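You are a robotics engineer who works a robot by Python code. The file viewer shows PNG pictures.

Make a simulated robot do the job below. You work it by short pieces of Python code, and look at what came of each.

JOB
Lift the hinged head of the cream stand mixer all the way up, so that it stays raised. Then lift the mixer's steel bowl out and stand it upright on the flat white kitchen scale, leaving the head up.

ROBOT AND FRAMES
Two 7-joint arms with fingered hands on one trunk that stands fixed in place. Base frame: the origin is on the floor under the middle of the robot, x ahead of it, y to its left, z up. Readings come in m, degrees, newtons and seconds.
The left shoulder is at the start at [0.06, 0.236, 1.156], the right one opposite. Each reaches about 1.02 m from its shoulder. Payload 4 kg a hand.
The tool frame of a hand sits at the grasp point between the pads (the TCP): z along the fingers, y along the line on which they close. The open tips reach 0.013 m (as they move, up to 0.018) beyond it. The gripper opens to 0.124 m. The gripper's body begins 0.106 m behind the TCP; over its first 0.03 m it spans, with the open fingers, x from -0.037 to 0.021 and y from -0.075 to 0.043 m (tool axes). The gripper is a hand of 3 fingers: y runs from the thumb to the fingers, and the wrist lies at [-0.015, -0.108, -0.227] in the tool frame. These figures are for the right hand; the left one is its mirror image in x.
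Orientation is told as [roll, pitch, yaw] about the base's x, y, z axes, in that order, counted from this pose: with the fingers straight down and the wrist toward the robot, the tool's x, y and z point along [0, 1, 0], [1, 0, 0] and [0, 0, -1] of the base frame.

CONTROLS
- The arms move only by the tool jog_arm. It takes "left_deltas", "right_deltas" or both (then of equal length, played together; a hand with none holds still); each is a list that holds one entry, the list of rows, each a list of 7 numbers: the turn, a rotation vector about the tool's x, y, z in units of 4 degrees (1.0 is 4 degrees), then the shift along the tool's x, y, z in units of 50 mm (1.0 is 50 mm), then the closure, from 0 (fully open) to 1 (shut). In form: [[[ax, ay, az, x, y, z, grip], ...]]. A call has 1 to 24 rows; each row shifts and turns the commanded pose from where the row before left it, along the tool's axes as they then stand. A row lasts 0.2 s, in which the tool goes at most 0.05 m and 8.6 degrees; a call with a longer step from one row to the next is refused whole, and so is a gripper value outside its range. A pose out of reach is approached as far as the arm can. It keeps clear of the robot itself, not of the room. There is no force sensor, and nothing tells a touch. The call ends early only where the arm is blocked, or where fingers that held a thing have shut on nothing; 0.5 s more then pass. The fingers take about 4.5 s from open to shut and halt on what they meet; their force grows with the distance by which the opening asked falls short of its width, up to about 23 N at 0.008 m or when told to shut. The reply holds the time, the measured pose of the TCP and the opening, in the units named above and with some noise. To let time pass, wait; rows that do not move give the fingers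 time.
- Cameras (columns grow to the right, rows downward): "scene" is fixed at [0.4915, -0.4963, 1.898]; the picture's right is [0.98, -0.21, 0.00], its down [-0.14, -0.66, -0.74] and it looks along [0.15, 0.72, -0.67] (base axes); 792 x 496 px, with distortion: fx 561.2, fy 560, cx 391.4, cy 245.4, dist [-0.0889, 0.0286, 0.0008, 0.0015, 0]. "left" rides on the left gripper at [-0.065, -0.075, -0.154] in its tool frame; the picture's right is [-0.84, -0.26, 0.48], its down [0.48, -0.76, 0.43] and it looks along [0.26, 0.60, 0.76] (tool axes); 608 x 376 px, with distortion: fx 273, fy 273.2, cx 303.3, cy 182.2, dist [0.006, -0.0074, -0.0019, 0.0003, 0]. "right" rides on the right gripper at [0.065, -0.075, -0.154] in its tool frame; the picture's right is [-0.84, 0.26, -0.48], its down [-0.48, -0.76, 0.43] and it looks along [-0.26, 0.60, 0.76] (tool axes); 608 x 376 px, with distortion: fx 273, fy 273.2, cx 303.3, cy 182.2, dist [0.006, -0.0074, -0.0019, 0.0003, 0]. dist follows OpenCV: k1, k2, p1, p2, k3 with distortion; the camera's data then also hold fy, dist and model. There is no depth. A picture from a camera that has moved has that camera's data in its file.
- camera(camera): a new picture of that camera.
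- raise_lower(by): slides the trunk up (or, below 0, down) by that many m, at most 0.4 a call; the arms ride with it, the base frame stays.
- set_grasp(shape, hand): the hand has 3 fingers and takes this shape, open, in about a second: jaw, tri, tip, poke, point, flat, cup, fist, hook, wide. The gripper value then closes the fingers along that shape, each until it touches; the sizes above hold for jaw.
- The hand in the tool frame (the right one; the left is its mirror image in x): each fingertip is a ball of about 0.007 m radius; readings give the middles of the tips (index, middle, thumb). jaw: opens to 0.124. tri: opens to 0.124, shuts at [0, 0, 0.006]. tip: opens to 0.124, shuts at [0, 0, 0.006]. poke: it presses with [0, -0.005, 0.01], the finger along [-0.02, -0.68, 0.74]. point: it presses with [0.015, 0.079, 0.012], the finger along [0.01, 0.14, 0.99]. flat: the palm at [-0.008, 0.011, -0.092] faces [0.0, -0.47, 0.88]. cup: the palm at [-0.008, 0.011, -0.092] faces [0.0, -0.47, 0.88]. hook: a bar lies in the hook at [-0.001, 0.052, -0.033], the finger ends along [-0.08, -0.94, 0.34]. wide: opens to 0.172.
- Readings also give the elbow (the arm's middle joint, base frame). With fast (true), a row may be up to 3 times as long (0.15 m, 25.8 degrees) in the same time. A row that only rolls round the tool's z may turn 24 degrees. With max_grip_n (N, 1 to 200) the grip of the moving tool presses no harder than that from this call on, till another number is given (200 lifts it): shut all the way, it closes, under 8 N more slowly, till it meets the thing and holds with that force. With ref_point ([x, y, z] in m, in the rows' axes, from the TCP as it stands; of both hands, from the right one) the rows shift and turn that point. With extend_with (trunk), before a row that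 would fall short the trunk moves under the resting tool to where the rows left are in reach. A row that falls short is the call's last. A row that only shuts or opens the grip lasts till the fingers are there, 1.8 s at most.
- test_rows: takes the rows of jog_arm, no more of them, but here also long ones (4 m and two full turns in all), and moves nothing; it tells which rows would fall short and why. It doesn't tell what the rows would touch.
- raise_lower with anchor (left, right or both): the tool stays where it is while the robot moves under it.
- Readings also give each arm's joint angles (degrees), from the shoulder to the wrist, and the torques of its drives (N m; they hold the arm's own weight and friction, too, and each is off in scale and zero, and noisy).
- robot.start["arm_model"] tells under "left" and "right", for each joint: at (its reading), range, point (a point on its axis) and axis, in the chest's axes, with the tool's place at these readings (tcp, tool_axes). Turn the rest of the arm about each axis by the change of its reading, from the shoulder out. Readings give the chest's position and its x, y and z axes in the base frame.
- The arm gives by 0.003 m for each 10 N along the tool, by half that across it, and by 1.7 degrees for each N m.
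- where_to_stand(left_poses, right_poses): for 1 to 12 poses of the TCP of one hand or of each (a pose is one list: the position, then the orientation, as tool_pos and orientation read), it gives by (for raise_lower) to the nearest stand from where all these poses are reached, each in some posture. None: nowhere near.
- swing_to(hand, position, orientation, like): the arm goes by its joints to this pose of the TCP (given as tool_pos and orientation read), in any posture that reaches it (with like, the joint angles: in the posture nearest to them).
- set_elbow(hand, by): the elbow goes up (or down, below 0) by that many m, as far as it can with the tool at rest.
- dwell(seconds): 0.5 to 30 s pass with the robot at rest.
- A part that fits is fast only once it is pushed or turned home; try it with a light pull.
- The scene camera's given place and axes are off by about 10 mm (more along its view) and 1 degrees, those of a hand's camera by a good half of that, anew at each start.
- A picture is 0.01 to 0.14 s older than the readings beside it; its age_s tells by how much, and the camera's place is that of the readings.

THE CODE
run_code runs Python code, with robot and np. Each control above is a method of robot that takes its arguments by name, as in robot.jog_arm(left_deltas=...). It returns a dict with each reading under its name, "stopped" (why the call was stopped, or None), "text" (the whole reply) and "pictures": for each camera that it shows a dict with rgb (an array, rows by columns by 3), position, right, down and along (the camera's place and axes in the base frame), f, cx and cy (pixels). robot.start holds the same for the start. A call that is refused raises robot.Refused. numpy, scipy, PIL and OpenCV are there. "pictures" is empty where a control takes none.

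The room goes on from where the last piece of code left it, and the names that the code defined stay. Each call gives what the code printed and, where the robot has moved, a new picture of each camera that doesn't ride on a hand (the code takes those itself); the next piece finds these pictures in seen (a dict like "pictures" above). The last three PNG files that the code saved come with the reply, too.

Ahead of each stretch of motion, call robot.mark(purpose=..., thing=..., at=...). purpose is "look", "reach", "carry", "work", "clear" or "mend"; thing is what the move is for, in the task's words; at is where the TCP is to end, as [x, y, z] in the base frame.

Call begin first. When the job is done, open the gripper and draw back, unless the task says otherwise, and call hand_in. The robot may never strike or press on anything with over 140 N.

Request:
begin()

```text
The code runs in /workdir/runs/start0.
t: 0.0
left_tool_pos: [0.4195, 0.3075, 1.4792]
left_orientation: [0.0, -0.1, 0.1]
left_grip_width: 0.1238
left_shape: jaw
left_fingertips: [[-0.0083, 0.0693, 0.0041], [0.0082, 0.0692, 0.0045], [0.0003, -0.0692, 0.0021]]
left_joint angles: [7.3, -17.0, 19.5, 87.3, -18.9, 75.2, 5.7]
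left_joint torques: [-2.51, -4.59, 1.5, -5.4, -0.03, -0.85, 0.09]
left_elbow: [-0.0179, 0.3493, 1.5322]
right_tool_pos: [0.4185, -0.1397, 1.5071]
right_orientation: [0.0, 0.0, 0.0]
right_grip_width: 0.1237
right_shape: jaw
right_fingertips: [[0.0074, 0.069, 0.005], [-0.0093, 0.0688, 0.005], [0.0001, -0.0694, 0.0016]]
right_joint angles: [-31.3, -3.6, 15.1, 81.3, -37.8, 87.0, 36.6]
right_joint torques: [-3.55, -2.94, 3.62, -6.55, -0.46, -0.57, 0.02]
right_elbow: [0.0661, -0.3582, 1.5389]
trunk travel left (down, up): [-0.519, 0.071]
chest position: [0.0012, 0.0003, 1.1563]
chest axes: [[1.0, 0.0, -0.0006], [0.0, 1.0, -0.0002], [0.0006, 0.0002, 1.0]]
at 0 s; pictures: scene
```

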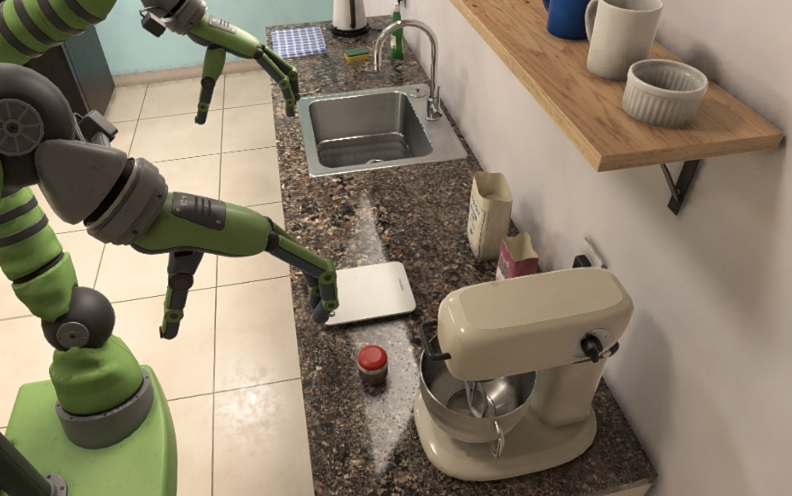

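```python
from PIL import Image
import cv2
print(robot.start.keys())
print(robot.start['arm_model'])
P={}
for c in ['scene','left','right']:
    r=robot.camera(camera=c); P[c]=r['pictures'][c]
    print({k:v for k,v in P[c].items() if k!='rgb'})
Image.fromarray(P['left']['rgb']).resize((1216,752),Image.LANCZOS).save('l.png')
Image.fromarray(P['right']['rgb']).resize((1216,752),Image.LANCZOS).save('r.png')
Image.fromarray(P['scene']['rgb']).crop((300,220,680,496)).resize((1520,1104),Image.LANCZOS).save('s.png')
```

```text
dict_keys(['stopped', 'text', 't', 'left_tool_pos', 'left_orientation', 'left_grip_width', 'left_shape', 'left_fingertips', 'left_joint angles', 'left_joint torques', 'left_elbow', 'right_tool_pos', 'right_orientation', 'right_grip_width', 'right_shape', 'right_fingertips', 'right_joint angles', 'right_joint torques', 'right_elbow', 'trunk travel left (down, up)', 'chest position', 'chest axes', 'pictures', 'arm_model'])
{'left': {'at': [7.28, -17.01, 19.51, 87.33, -18.86, 75.24, 5.67], 'range': [[-129.0, 129.0], [-84.0, 118.0], [-147.0, 147.0], [2.0, 147.0], [-164.0, 164.0], [-115.0, 115.0], [-172.0, 172.0]], 'point': [[0.0594, 0.1764, -0.1613], [0.0593, 0.2354, 0.0004], [0.0247, 0.2703, 0.109], [-0.0195, 0.3475, 0.3756], [0.0769, 0.3478, 0.4555], [0.3097, 0.3237, 0.5505], [0.3519, 0.3237, 0.4946]], 'axis': [[-0.0005, 0.3427, 0.9395], [-0.1265, 0.9319, -0.34], [0.2908, -0.2929, -0.9109], [0.1975, 0.9499, -0.2424], [-0.9216, 0.0956, -0.3761], [0.0789, 0.9951, 0.0597], [-0.6023, -0.0001, 0.7983]], 'slides': [False, False, False, False, False, False, False], 'tcp': [0.4174, 0.3086, 0.3238], 'tool_axes': [[0.0, 1.0, 0.0002], [1.0, 0.0, 0.0006], [0.0006, 0.0002, -1.0]]}, 'right': {'at': [-31.28, -3.57, 15.1, 81.35, -37.81, 86.96, 36.58], 'range': [[-129.0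, 129.0], [-84.0, 118.0], [-147.0, 147.0], [2.0, 147.0], [-164.0, 164.0], [-115.0, 115.0], [-172.0, 172.0]], 'point': [[0.0594, -0.1768, -0.1614], [0.0593, -0.2358, 0.0003], [0.0529, -0.2803, 0.1108], [0.065, -0.3582, 0.3806], [0.1387, -0.3058, 0.4671], [0.3085, -0.1556, 0.5784], [0.3507, -0.1555, 0.5225]], 'axis': [[0.0005, 0.3431, -0.9393], [-0.5194, 0.8028, 0.2929], [-0.0537, -0.3728, 0.9264], [-0.7237, 0.6538, 0.2211], [0.6722, 0.5949, 0.4408], [-0.4757, 0.8032, -0.3587], [0.6022, 0.0002, -0.7983]], 'slides': [False, False, False, False, False, False, False], 'tcp': [0.4162, -0.1404, 0.3518], 'tool_axes': [[0.0001, 1.0, 0.0003], [1.0, -0.0001, 0.0005], [0.0005, 0.0003, -1.0]]}}
{'position': array([ 0.4915, -0.4963,  1.898 ]), 'right': array([ 0.9786, -0.206 ,  0.    ]), 'down': array([-0.1384, -0.6575, -0.7407]), 'along': array([ 0.1526,  0.7248, -0.6719]), 'f': 561.2, 'cx': 391.4, 'cy': 245.4, 'fy': 560.0, 'dist': array([-0.0889,  0.0286,  0.0008,  0.0015,  0.    ]), 'model': 'radial', 'age_s': 0.104}
{'position': array([0.3442, 0.2439, 1.6328]), 'right': array([-0.257 , -0.8369, -0.4834]), 'down': array([-0.76  ,  0.4839, -0.4339]), 'along': array([ 0.597 ,  0.2559, -0.7603]), 'f': 273.0, 'cx': 303.3, 'cy': 182.2, 'fy': 273.2, 'dist': array([ 0.006 , -0.0074, -0.0019,  0.0003,  0.    ]), 'model': 'radial', 'age_s': 0.04}
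{'position': array([ 0.3418, -0.0763,  1.6621]), 'right': array([ 0.257 , -0.8366,  0.4838]), 'down': array([-0.7596, -0.4843, -0.4341]), 'along': array([ 0.5975, -0.2559, -0.76  ]), 'f': 273.0, 'cx': 303.3, 'cy': 182.2, 'fy': 273.2, 'dist': array([ 0.006 , -0.0074, -0.0019,  0.0003,  0.    ]), 'model': 'radial', 'age_s': 0.045}
at 0 s; pictures: l.png, r.png, s.png
```

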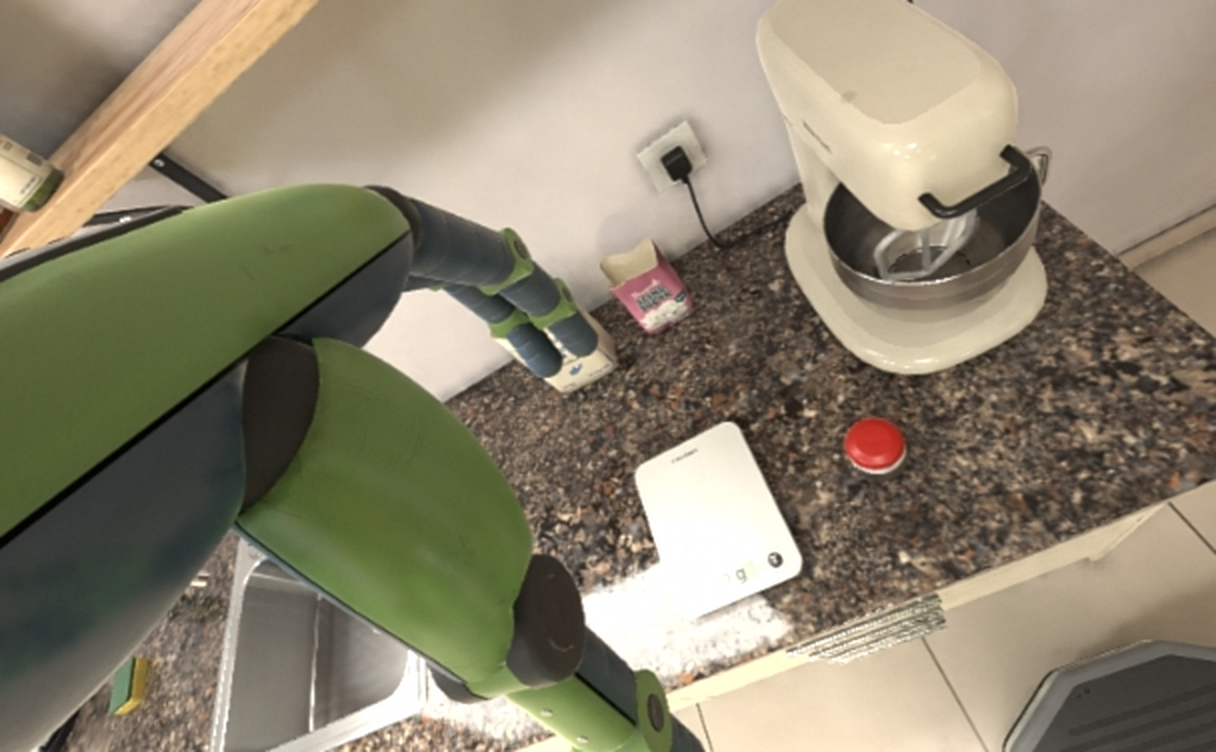

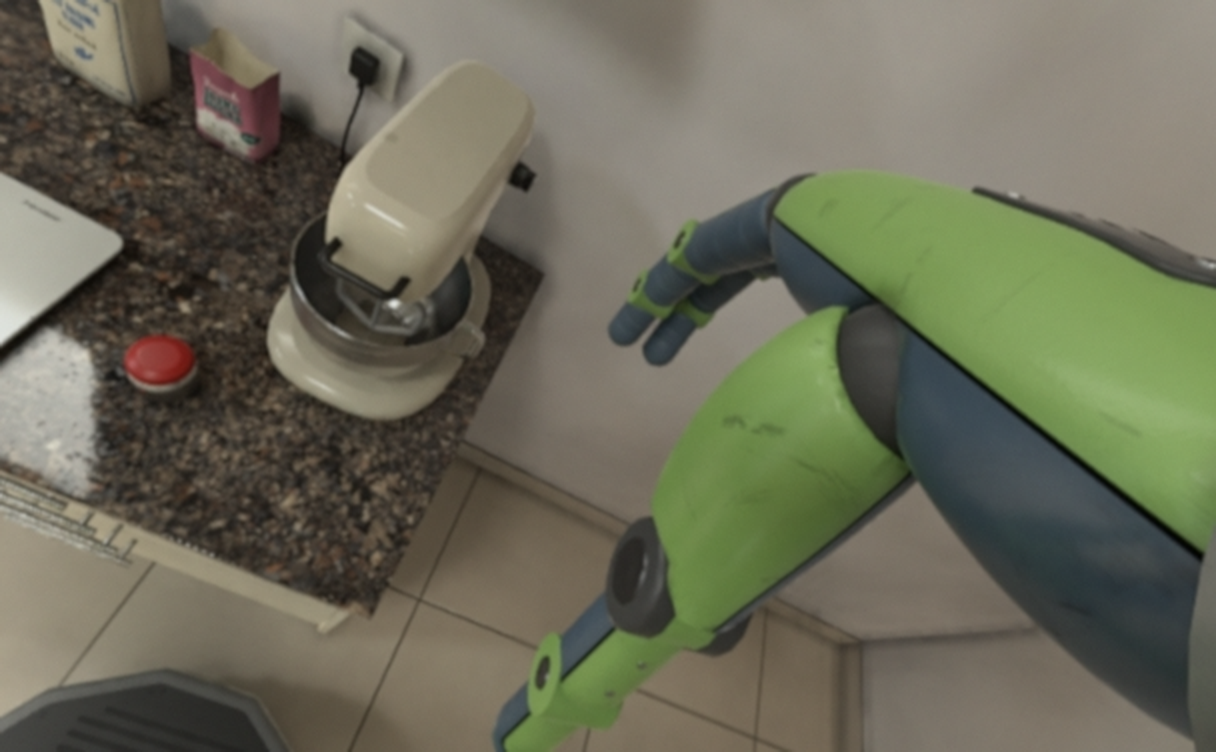

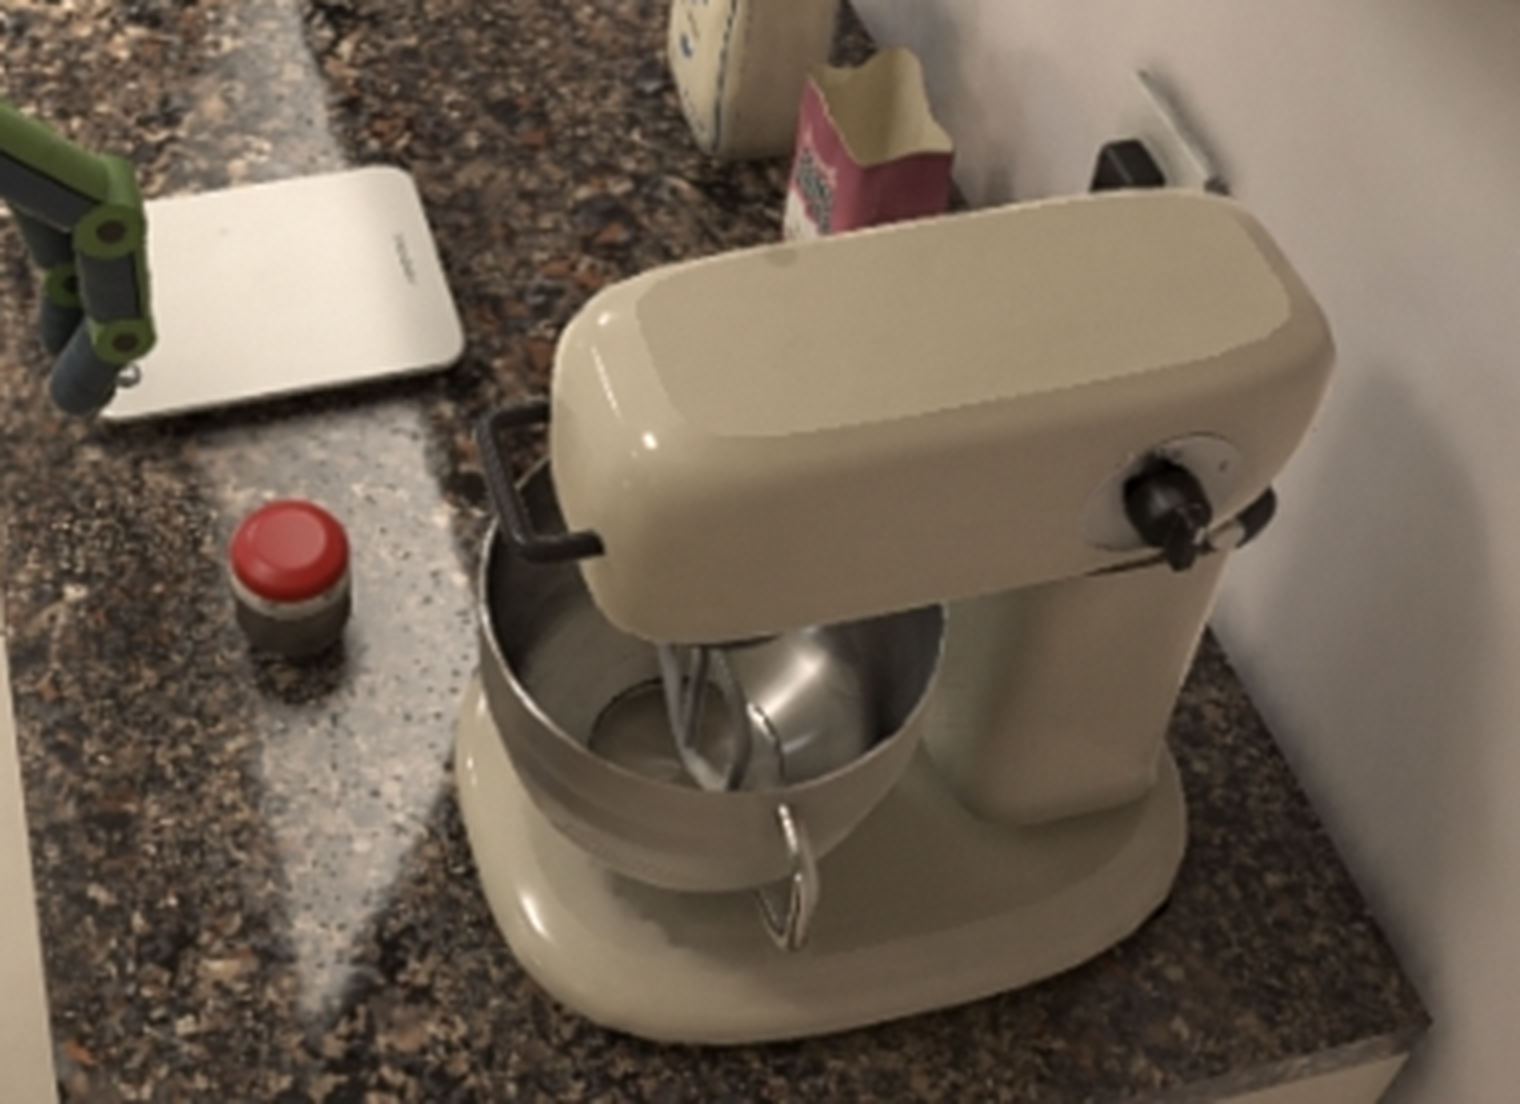

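```python
from PIL import ImageDraw
def crop(p,box,s,name,grid=True,step=10):
    im=Image.fromarray(p['rgb']).crop(box).resize(((box[2]-box[0])*s,(box[3]-box[1])*s),Image.BICUBIC)
    d=ImageDraw.Draw(im)
    if grid:
        for x in range(-(-box[0]//step)*step,box[2],step):
            X=(x-box[0]+.5)*s; d.line([(X,0),(X,8)],fill=(255,255,0)); d.text((X+2,8),str(x),fill=(255,255,0))
            for y in range(-(-box[1]//step)*step,box[3],step):
                Y=(y-box[1]+.5)*s; d.ellipse([X-1,Y-1,X+1,Y+1],fill=(0,255,255))
        for y in range(-(-box[1]//step)*step,box[3],step):
            Y=(y-box[1]+.5)*s; d.text((2,Y-5),str(y),fill=(255,255,0))
    im.save(name); return im
def avg(c,n=8):
    ps=[robot.camera(camera=c)['pictures'][c] for i in range(n)]
    p=dict(ps[0]); p['rgb']=np.mean([q['rgb'].astype(float) for q in ps],0).round().astype(np.uint8)
    for k in ['position','right','down','along']: p[k]=np.mean([q[k] for q in ps],0)
    return p
P={c:avg(c,4) for c in ['scene','left','right']}
crop(P['scene'],(400,250,650,490),5,'s.png')
crop(P['left'],(370,0,540,200),6,'l.png')
crop(P['right'],(120,20,290,220),6,'r.png')
```

```text
at 0 s; pictures: s.png, l.png, r.png
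```

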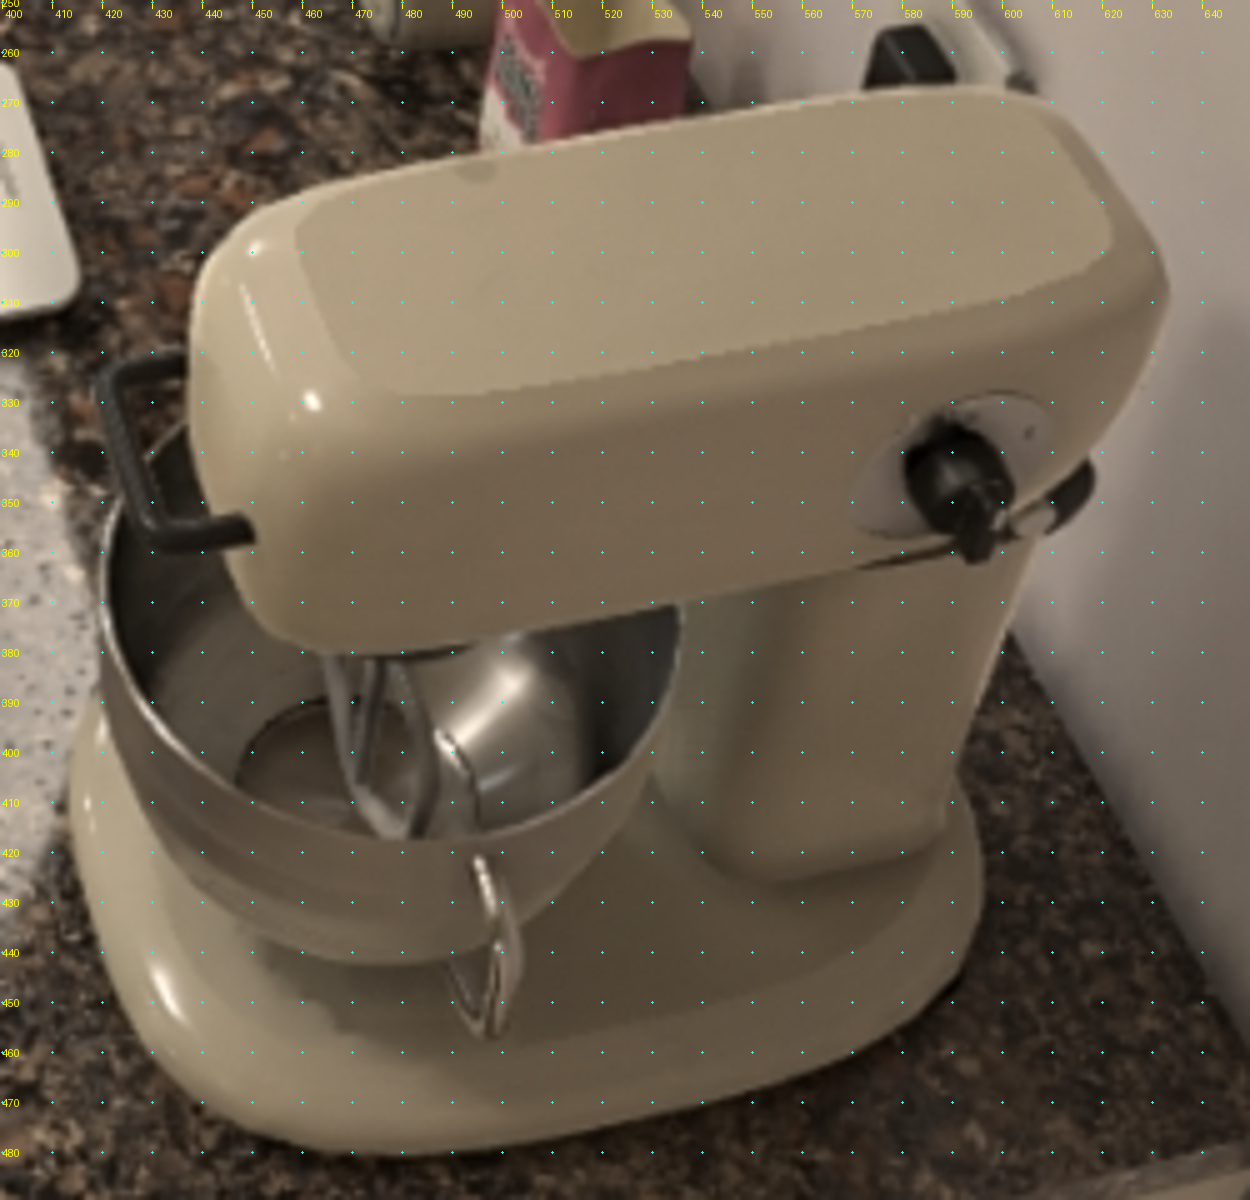

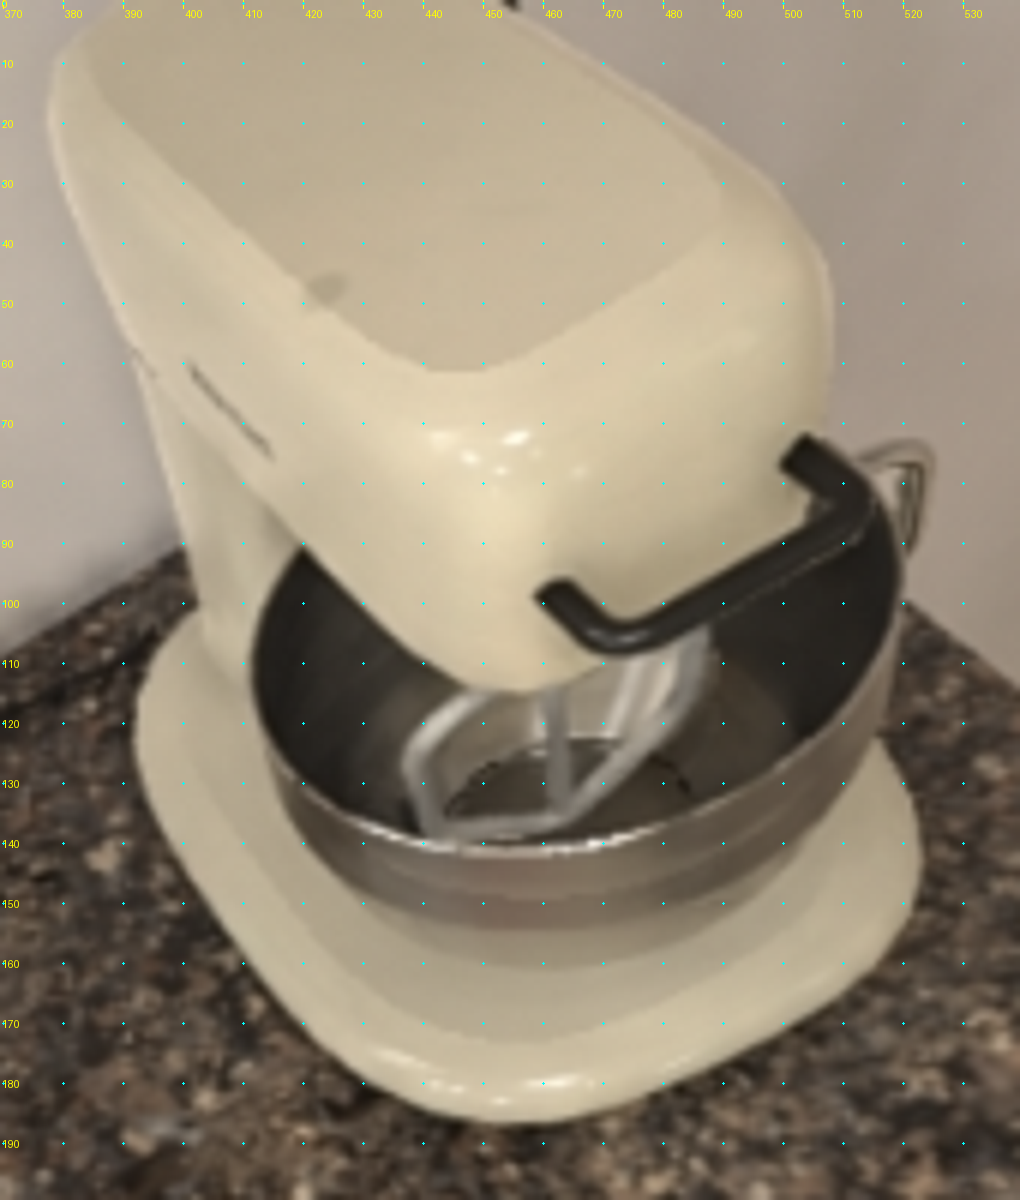

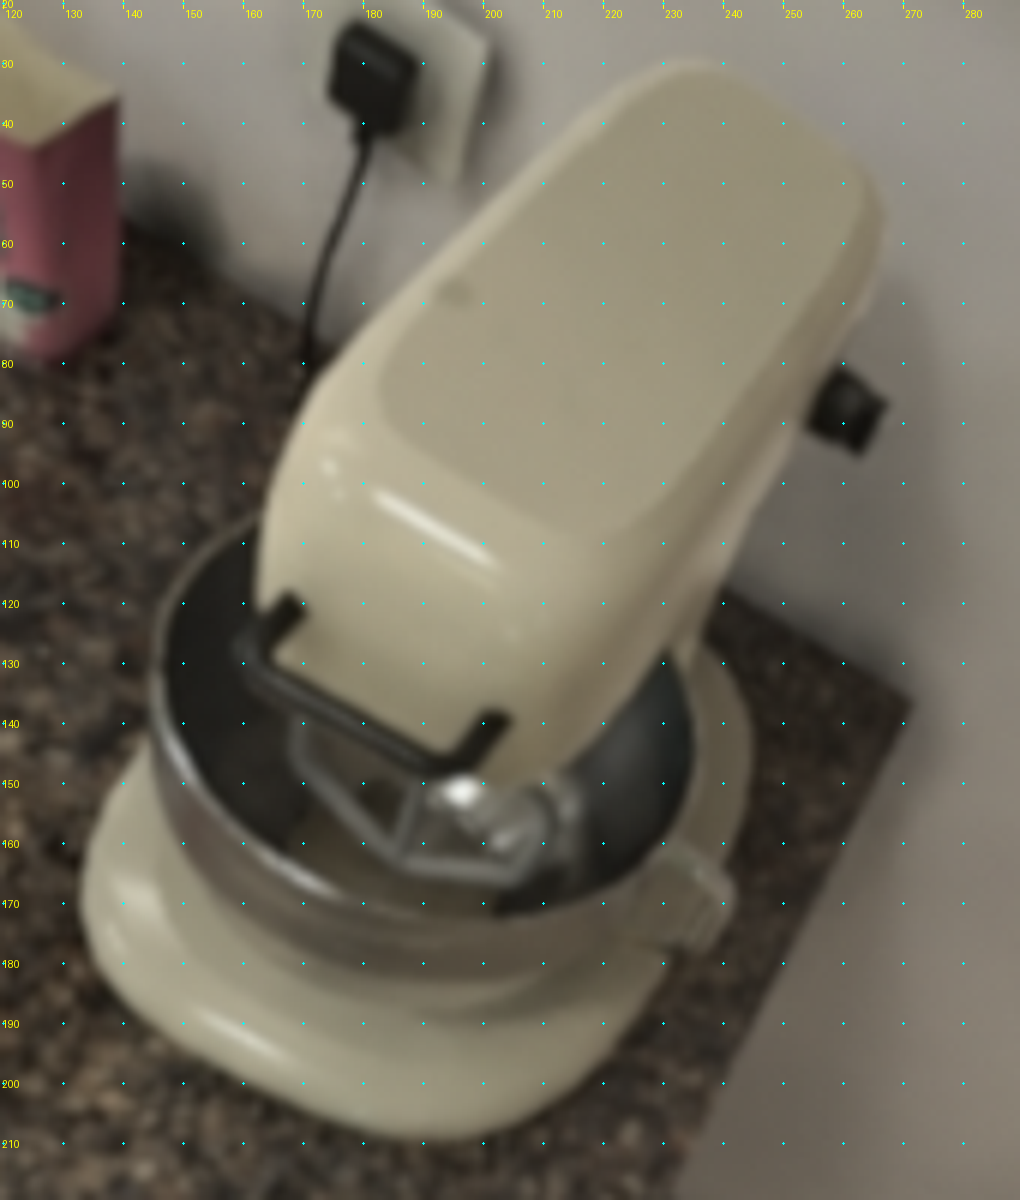

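```python
crop(P['scene'],(290,160,550,400),5,'s.png')
crop(P['left'],(260,50,470,320),5,'l.png')
crop(P['right'],(0,0,210,220),5,'r.png')
```

```text
at 0 s; pictures: s.png, l.png, r.png
```

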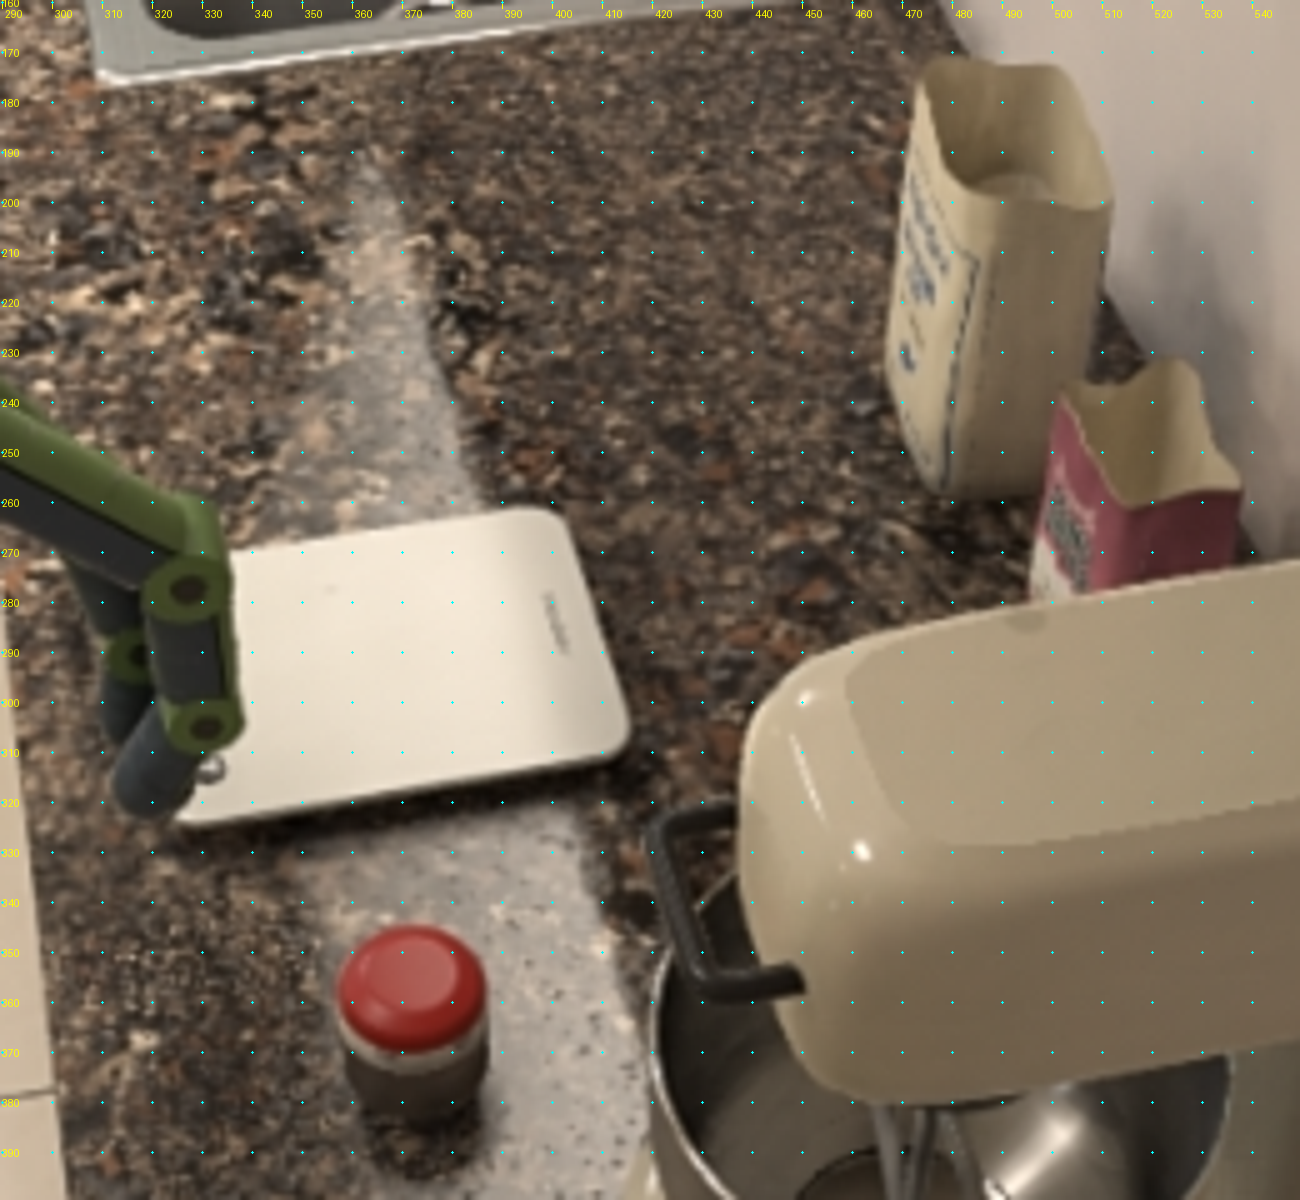

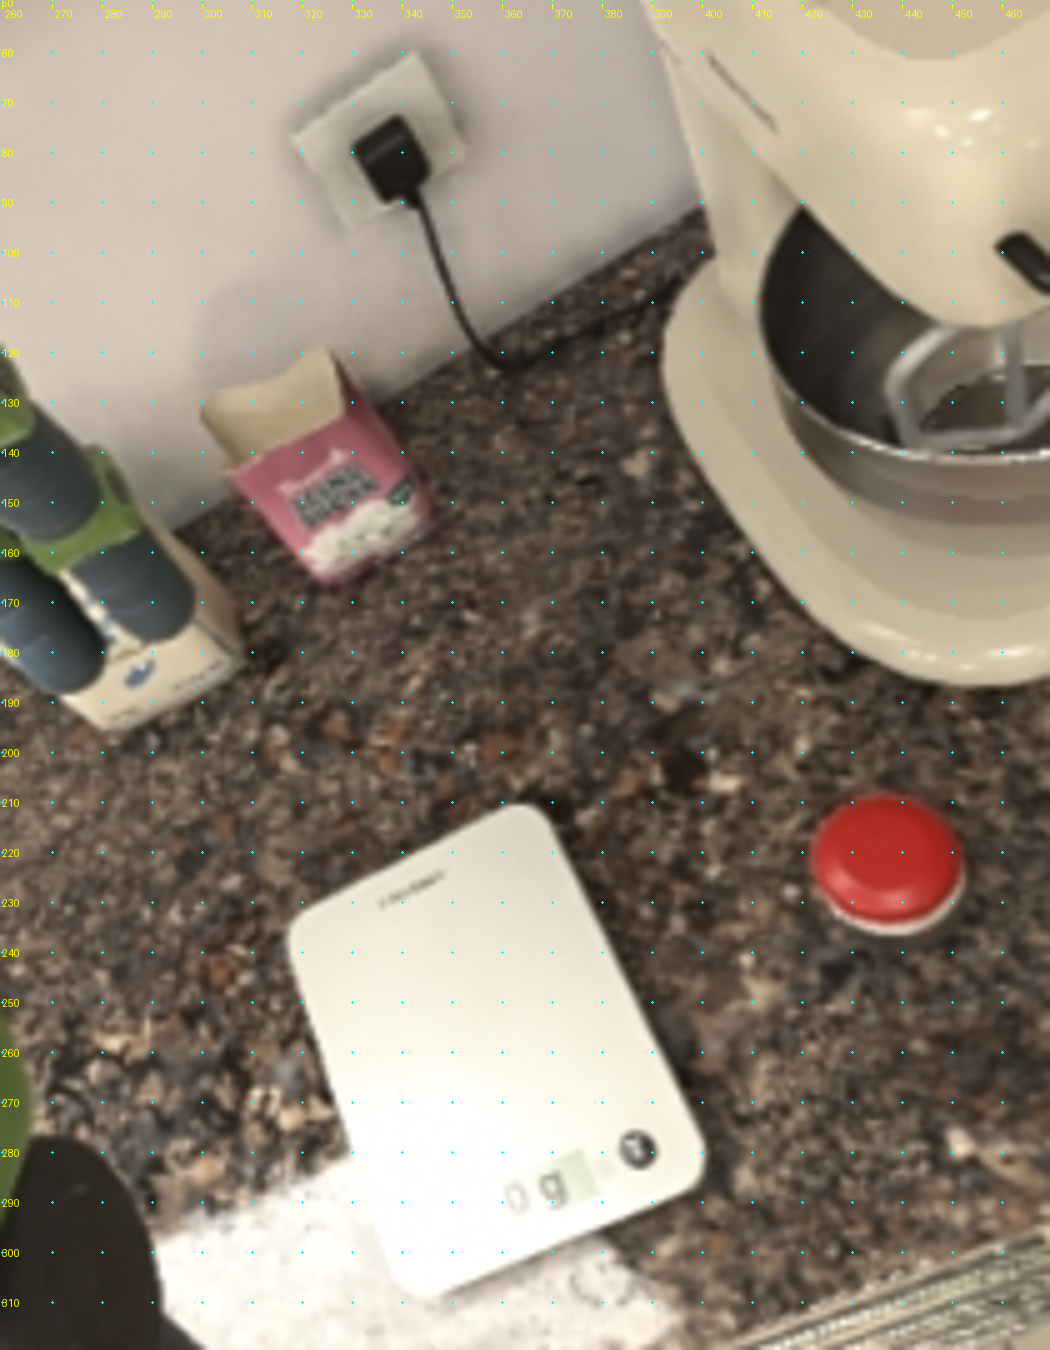

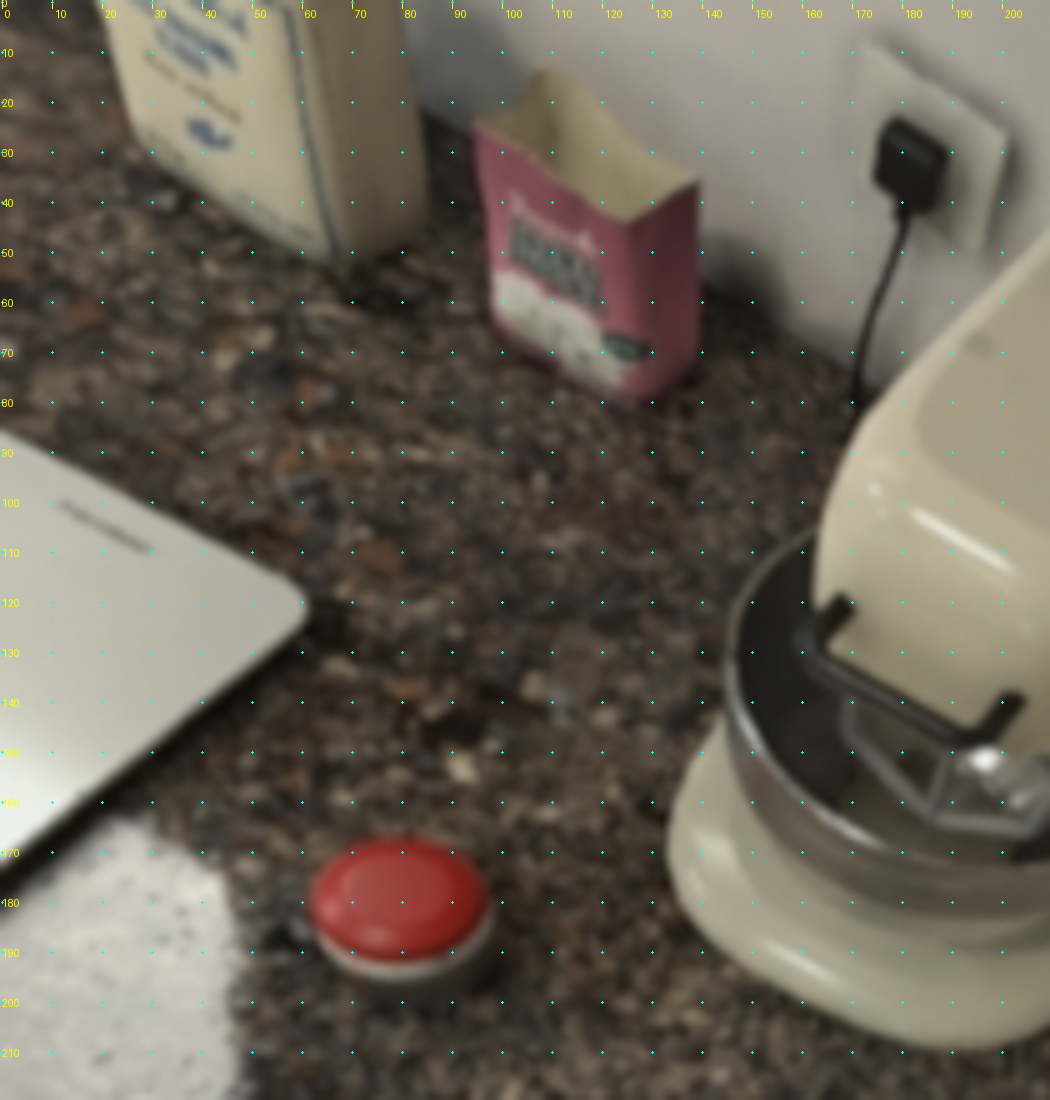

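```python
from scipy.spatial.transform import Rotation as Rot
from scipy.optimize import least_squares
np.set_printoptions(precision=4,suppress=True,linewidth=160)
R0=np.array([[0,1,0],[1,0,0],[0,0,-1.]]).T
def ori2R(o): return Rot.from_euler('xyz',o,degrees=True).as_matrix()@R0
def R2ori(R): return Rot.from_matrix(R@R0.T).as_euler('xyz',degrees=True)
def camR(p):
    M=np.array([p['right'],p['down'],p['along']]).T; u,_,v=np.linalg.svd(M); return u@v
def K(p): return np.array([[p['f'],0,p['cx']],[0,p['fy'],p['cy']],[0,0,1]])
def corr(p,d):
    q=dict(p); R=camR(p); q['position']=p['position']+R@d[3:]; R=R@Rot.from_rotvec(d[:3]).as_matrix()
    q['right'],q['down'],q['along']=R.T; return q
def proj(p,X):
    X=np.atleast_2d(X); c=(X-p['position'])@camR(p); x=c[:,0]/c[:,2]; y=c[:,1]/c[:,2]
    k1,k2,p1,p2,k3=p['dist']; r=x*x+y*y; g=1+k1*r+k2*r*r
    xd=x*g+2*p1*x*y+p2*(r+2*x*x); yd=y*g+p1*(r+2*y*y)+2*p2*x*y
    return np.c_[p['f']*xd+p['cx'],p['fy']*yd+p['cy']]
def ray(p,uv):
    n=cv2.undistortPointsIter(np.array([[uv]],float),K(p),p['dist'],None,None,(3,50,1e-9))[0,0]
    d=camR(p)@np.r_[n,1]; return d/np.linalg.norm(d)
def tri(obs):
    A=np.zeros((3,3));b=np.zeros(3)
    for p,uv in obs:
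        d=ray(p,uv);M=np.eye(3)-np.outer(d,d);A+=M;b+=M@p['position']
    return np.linalg.solve(A,b)
def onplane(p,uv,val,ax=2):
    d=ray(p,uv); return p['position']+d*(val-p['position'][ax])/d[ax]
def tips(r,h): return np.array(r[h+'_tool_pos'])+np.array(r[h+'_fingertips'])@ori2R(r[h+'_orientation']).T
s=robot.start
for h in ['left','right']:
    print(h,proj(P['scene'],tips(s,h)),proj(P[h],tips(s,h)))
def overlay(p,box,sc,name,pts=[],lines=[],balls=[],grid=True):
    im=crop(p,box,sc,name,grid); d=ImageDraw.Draw(im)
    T=lambda uv:[((u-box[0]+.5)*sc,(v-box[1]+.5)*sc) for u,v in uv]
    for X in pts:
        (x,y),=T(proj(p,X)); d.line([x-4,y,x+4,y],fill=(255,0,0)); d.line([x,y-4,x,y+4],fill=(255,0,0))
    for X,r in balls:
        (x,y),=T(proj(p,X)); rr=r*p['f']/((X-p['position'])@p['along'])*sc; d.ellipse([x-rr,y-rr,x+rr,y+rr],outline=(255,0,0))
    for L in lines: d.line(T(proj(p,L)),fill=(255,0,255))
    im.save(name); return im
B=[(X,.007) for h in ['left','right'] for X in tips(s,h)]
overlay(P['scene'],(140,70,360,350),5,'s.png',balls=B)
overlay(P['left'],(230,120,380,376),5,'l.png',balls=B[:3])
overlay(P['right'],(220,110,380,376),5,'r.png',balls=B[3:])
```

```text
left [[283.8649 110.2848]
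 [283.1747 105.5391]
 [192.9686 116.8402]] [[294.1691 163.9398]
 [277.8548 174.3371]
 [343.47   366.8784]]
right [[308.0208 302.8657]
 [309.6067 316.0743]
 [157.2227 328.8864]] [[311.7397 164.9221]
 [328.3198 175.1511]
 [262.4701 363.9181]]
at 0 s; pictures: s.png, l.png, r.png
```

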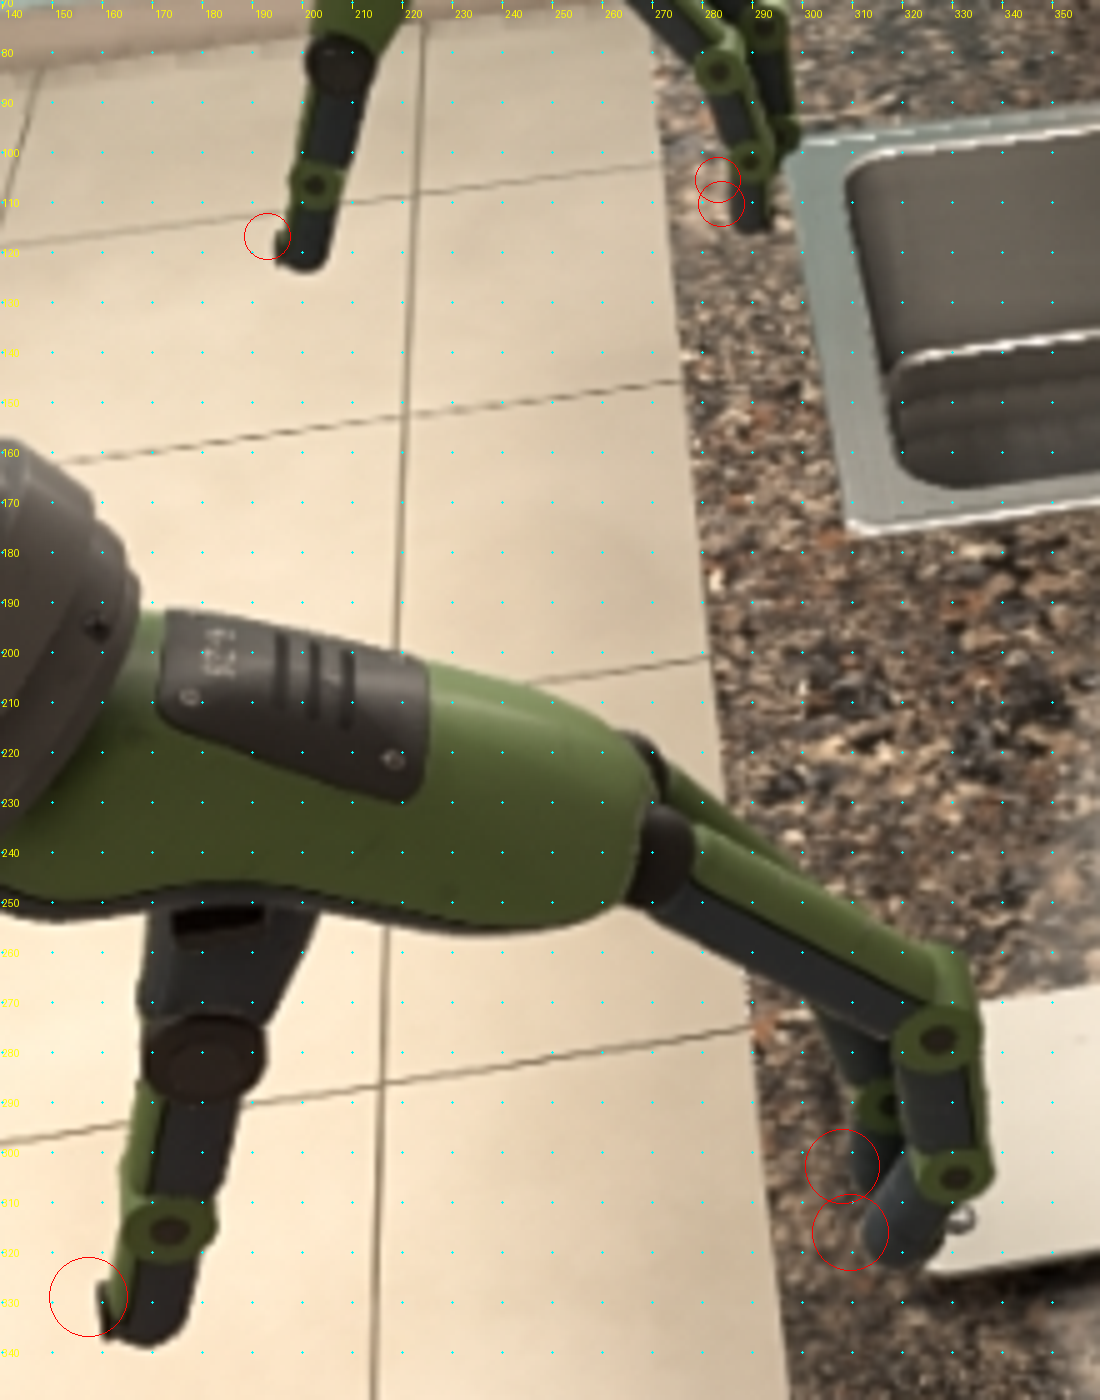

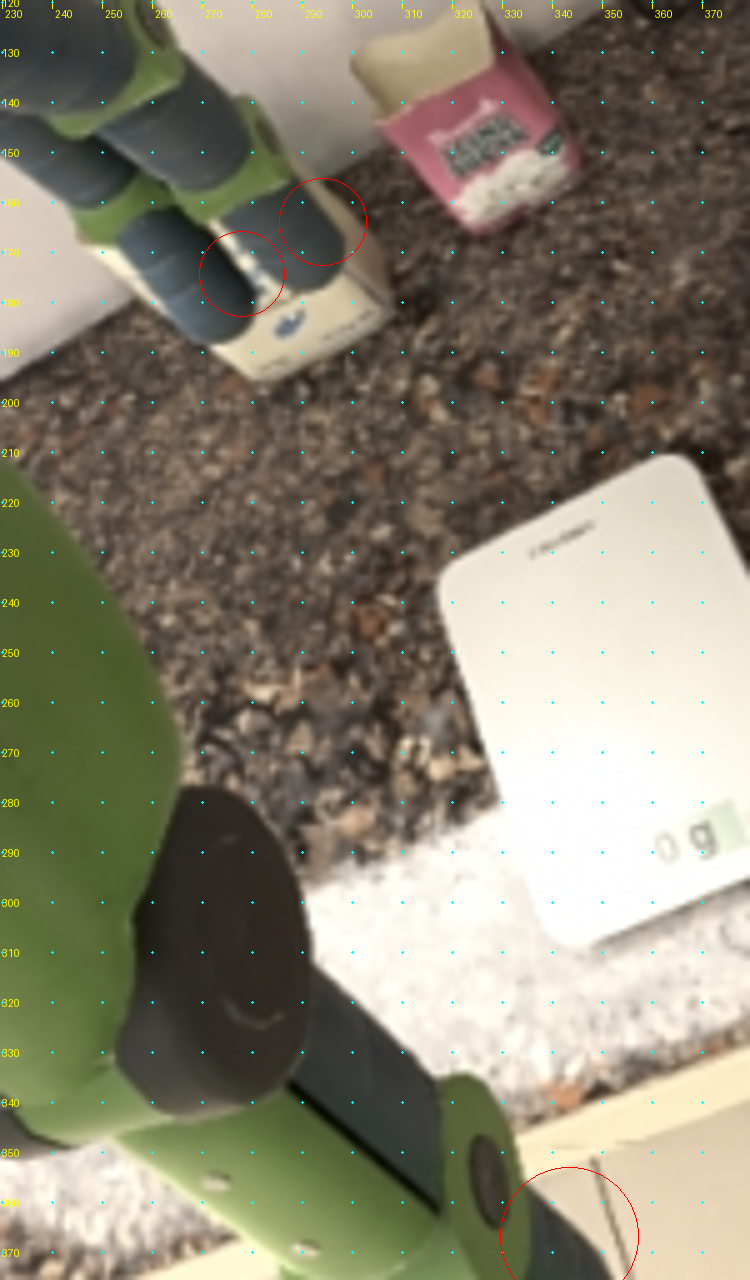

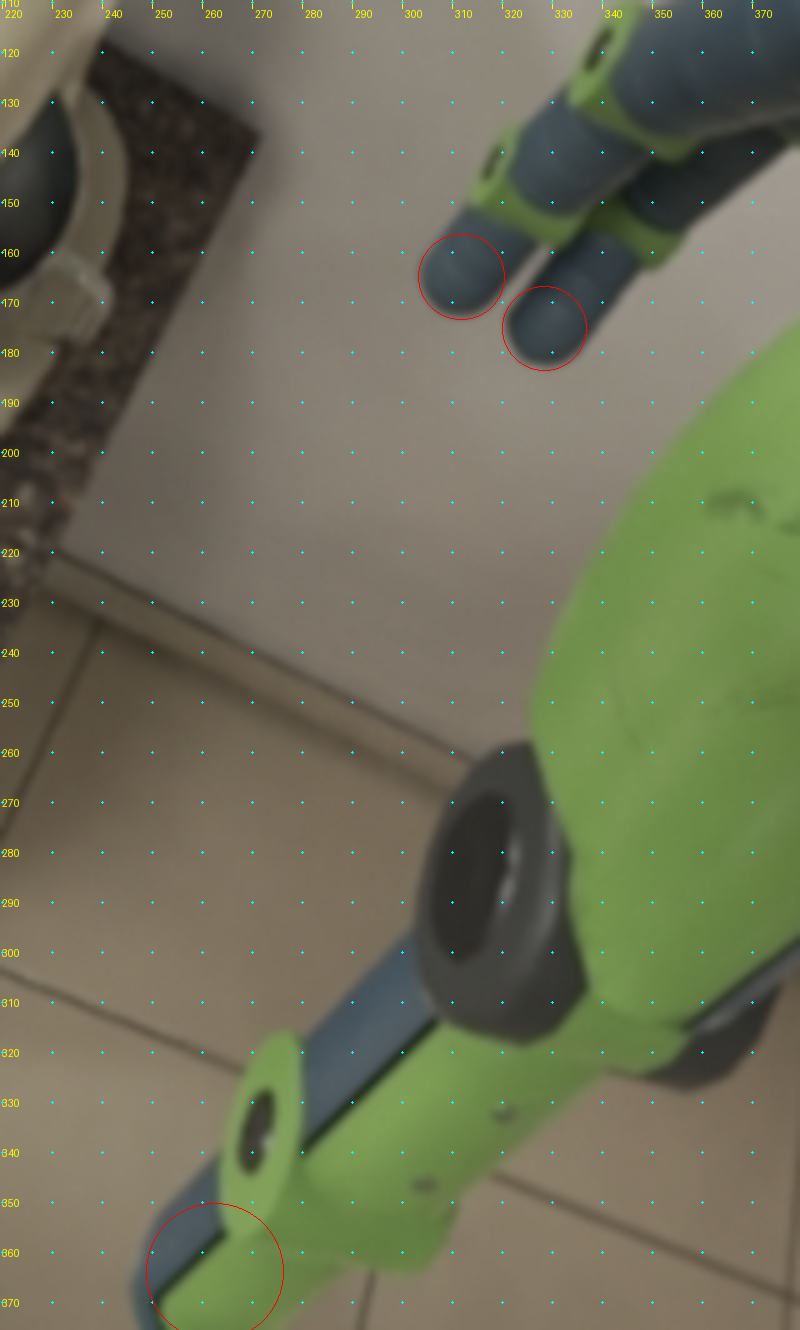

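```python
OBS={
'barL':dict(scene=(421.5,326),left=(472,106),right=(161,128)),
'barR':dict(scene=(430.5,357),left=(512,84.5),right=(194,147.5)),
'postL':dict(left=(461.5,98),right=(168.5,120)),
'postR':dict(scene=(449.5,355),left=(502,74.5),right=(202,139)),
'stain':dict(scene=(495,283.5),left=(424,47.5),right=(195,68.3)),
'jar':dict(scene=(372.3,354.3),left=(437,219.5),right=(79,177.5)),
'beater':dict(scene=(471,407),left=(463,136),right=(186,162.5)),
'ccorner':dict(scene=(657.5,475.5),right=(271.7,137)),
'button':dict(scene=(331.5,313.3),left=(387,279.5)),
'logo':dict(scene=(400.8,284.3),left=(342,227.5),right=(20.3,105)),
'blue':dict(scene=(471,231),left=(287.5,184.3),right=(41.3,26.3)),
'pinkBR':dict(scene=(537.5,257),left=(325.5,119),right=(139.3,35.3)),
'pinkFR':dict(scene=(514,260.5),left=(327.5,133),right=(124.5,43.7)),
'spot':dict(left=(404,205.8),right=(92,153)),
'plugtip':dict(left=(342.3,90),right=(180.3,42.5)),
'sockTR':dict(left=(342.7,60),right=(201.5,26.5)),
}
tl,tr=tips(s,'left'),tips(s,'right')
KN=[('scene',tr[1],(319.5,316)),('scene',tr[0],(317.5,302)),('scene',tr[2],(168.5,331)),('scene',tl[2],(200.5,119)),('scene',tl[0],(290.5,112)),
('left',tl[0],(290.5,169.5)),('left',tl[1],(272.5,180.3)),('right',tr[0],(311.5,164.8)),('right',tr[1],(328.5,174.5))]
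cams=['scene','left','right']; names=list(OBS)
X0=np.array([tri([(P[c],uv) for c,uv in OBS[n].items()]) for n in names])
def res(v):
    C={c:corr(P[c],v[6*i:6*i+6]) for i,c in enumerate(cams)}; X=v[18:].reshape(-1,3); r=[]
    for n,x in zip(names,X):
        for c,uv in OBS[n].items(): r+=list((proj(C[c],x)[0]-uv)/.7)
    for c,x,uv in KN: r+=list((proj(C[c],x)[0]-uv)/1.3)
    r+=list(v[:6]/[.012,.012,.012,.007,.007,.012])+list(v[6:12]/[.007,.007,.007,.004,.004,.006])+list(v[12:18]/[.007,.007,.007,.004,.004,.006])
    return np.array(r)
o=least_squares(res,np.r_[np.zeros(18),X0.ravel()],loss='soft_l1')
D={c:o.x[6*i:6*i+6] for i,c in enumerate(cams)}; C={c:corr(P[c],D[c]) for c in cams}
print(D)
XP=dict(zip(names,o.x[18:].reshape(-1,3)))
for n,x0 in zip(names,X0): print(n,XP[n],x0,[np.round(proj(C[c],XP[n])[0]-uv,1) for c,uv in OBS[n].items()])
for c,x,uv in KN: print(c,proj(C[c],x)[0]-uv)
```

```text
{'scene': array([-0.0006, -0.01  ,  0.0113, -0.0029, -0.    , -0.0018]), 'left': array([ 0.0042,  0.0011,  0.0044,  0.0029, -0.0036,  0.006 ]), 'right': array([ 0.0051, -0.0069, -0.0025,  0.0019,  0.0016,  0.0019])}
barL [0.6447 0.0607 1.2019] [0.6535 0.0613 1.1936] [array([ 0.2, -1.3]), array([0. , 0.2]), array([0.3, 0.9])]
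barR [ 0.643  -0.0031  1.2017] [ 0.6509 -0.0037  1.1952] [array([ 0.4, -0.3]), array([0.2, 0. ]), array([-0.2,  0.4])]
postL [0.6711 0.0622 1.2007] [0.6748 0.0619 1.1944] [array([0.1, 0.1]), array([ 0.1, -0.2])]
postR [ 0.6711 -0.0059  1.2013] [ 0.6794 -0.0064  1.1945] [array([-0.3,  0. ]), array([-0.2,  0.1]), array([ 0.4, -0.1])]
stain [0.7642 0.0696 1.2605] [0.7749 0.0707 1.2541] [array([-0.1,  0. ]), array([-0. ,  0.2]), array([ 0.3, -0.2])]
jar [0.5778 0.1871 0.9775] [0.5867 0.1912 0.9613] [array([-0.5,  0.1]), array([-0.4, -0.1]), array([0.2, 0. ])]
beater [0.7365 0.0281 0.9768] [0.748  0.0284 0.9642] [array([ 0.2, -0.1]), array([ 0.1, -0.1]), array([-0.2,  0.3])]
ccorner [ 1.0436 -0.1498  0.9093] [ 1.0604 -0.153   0.9022] [array([-0. ,  0.1]), array([-0. , -0.1])]
button [0.5136 0.3534 0.9322] [0.5222 0.3637 0.9101] [array([ 0., -0.]), array([0., 0.])]
logo [0.6873 0.4076 0.9328] [0.7023 0.422  0.907 ] [array([ 0.1, -0.1]), array([0.2, 0.1]), array([-0. , -0.1])]
blue [0.8924 0.5127 0.9724] [0.9166 0.5335 0.9455] [array([0.1, 0.1]), array([0.4, 0.2]), array([-0.1, -0.3])]
pinkBR [0.9674 0.3015 1.0593] [0.9874 0.31   1.0433] [array([-0.3,  0.7]), array([-0.7, -0.5]), array([-0. , -0.1])]
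pinkFR [0.9201 0.3129 1.0496] [0.9405 0.3228 1.0319] [array([0.3, 0.2]), array([ 0.4, -0.3]), array([-0.9, -0.1])]
spot [0.6708 0.2321 0.9126] [0.6776 0.2358 0.8932] [array([0.1, 0.2]), array([ 0.1, -0.2])]
plugtip [1.0208 0.2163 1.0693] [1.0465 0.2214 1.0467] [array([-0.1, -0.1]), array([-0.1,  0.1])]
sockTR [1.0399 0.1762 1.1418] [1.0651 0.1797 1.1232] [array([-0.1, -0.1]), array([-0.1,  0.1])]
scene [0.0061 0.3154]
scene [0.2039 1.1881]
scene [-0.1201 -0.3846]
scene [-0.6616  0.3182]
scene [-0.3687 -0.3985]
left [-0.5884 -0.2717]
left [ 0.7757 -0.4053]
right [-0.0735 -0.5444]
right [-0.3241  0.1449]
at 0 s; pictures: none, as the robot has not moved
```

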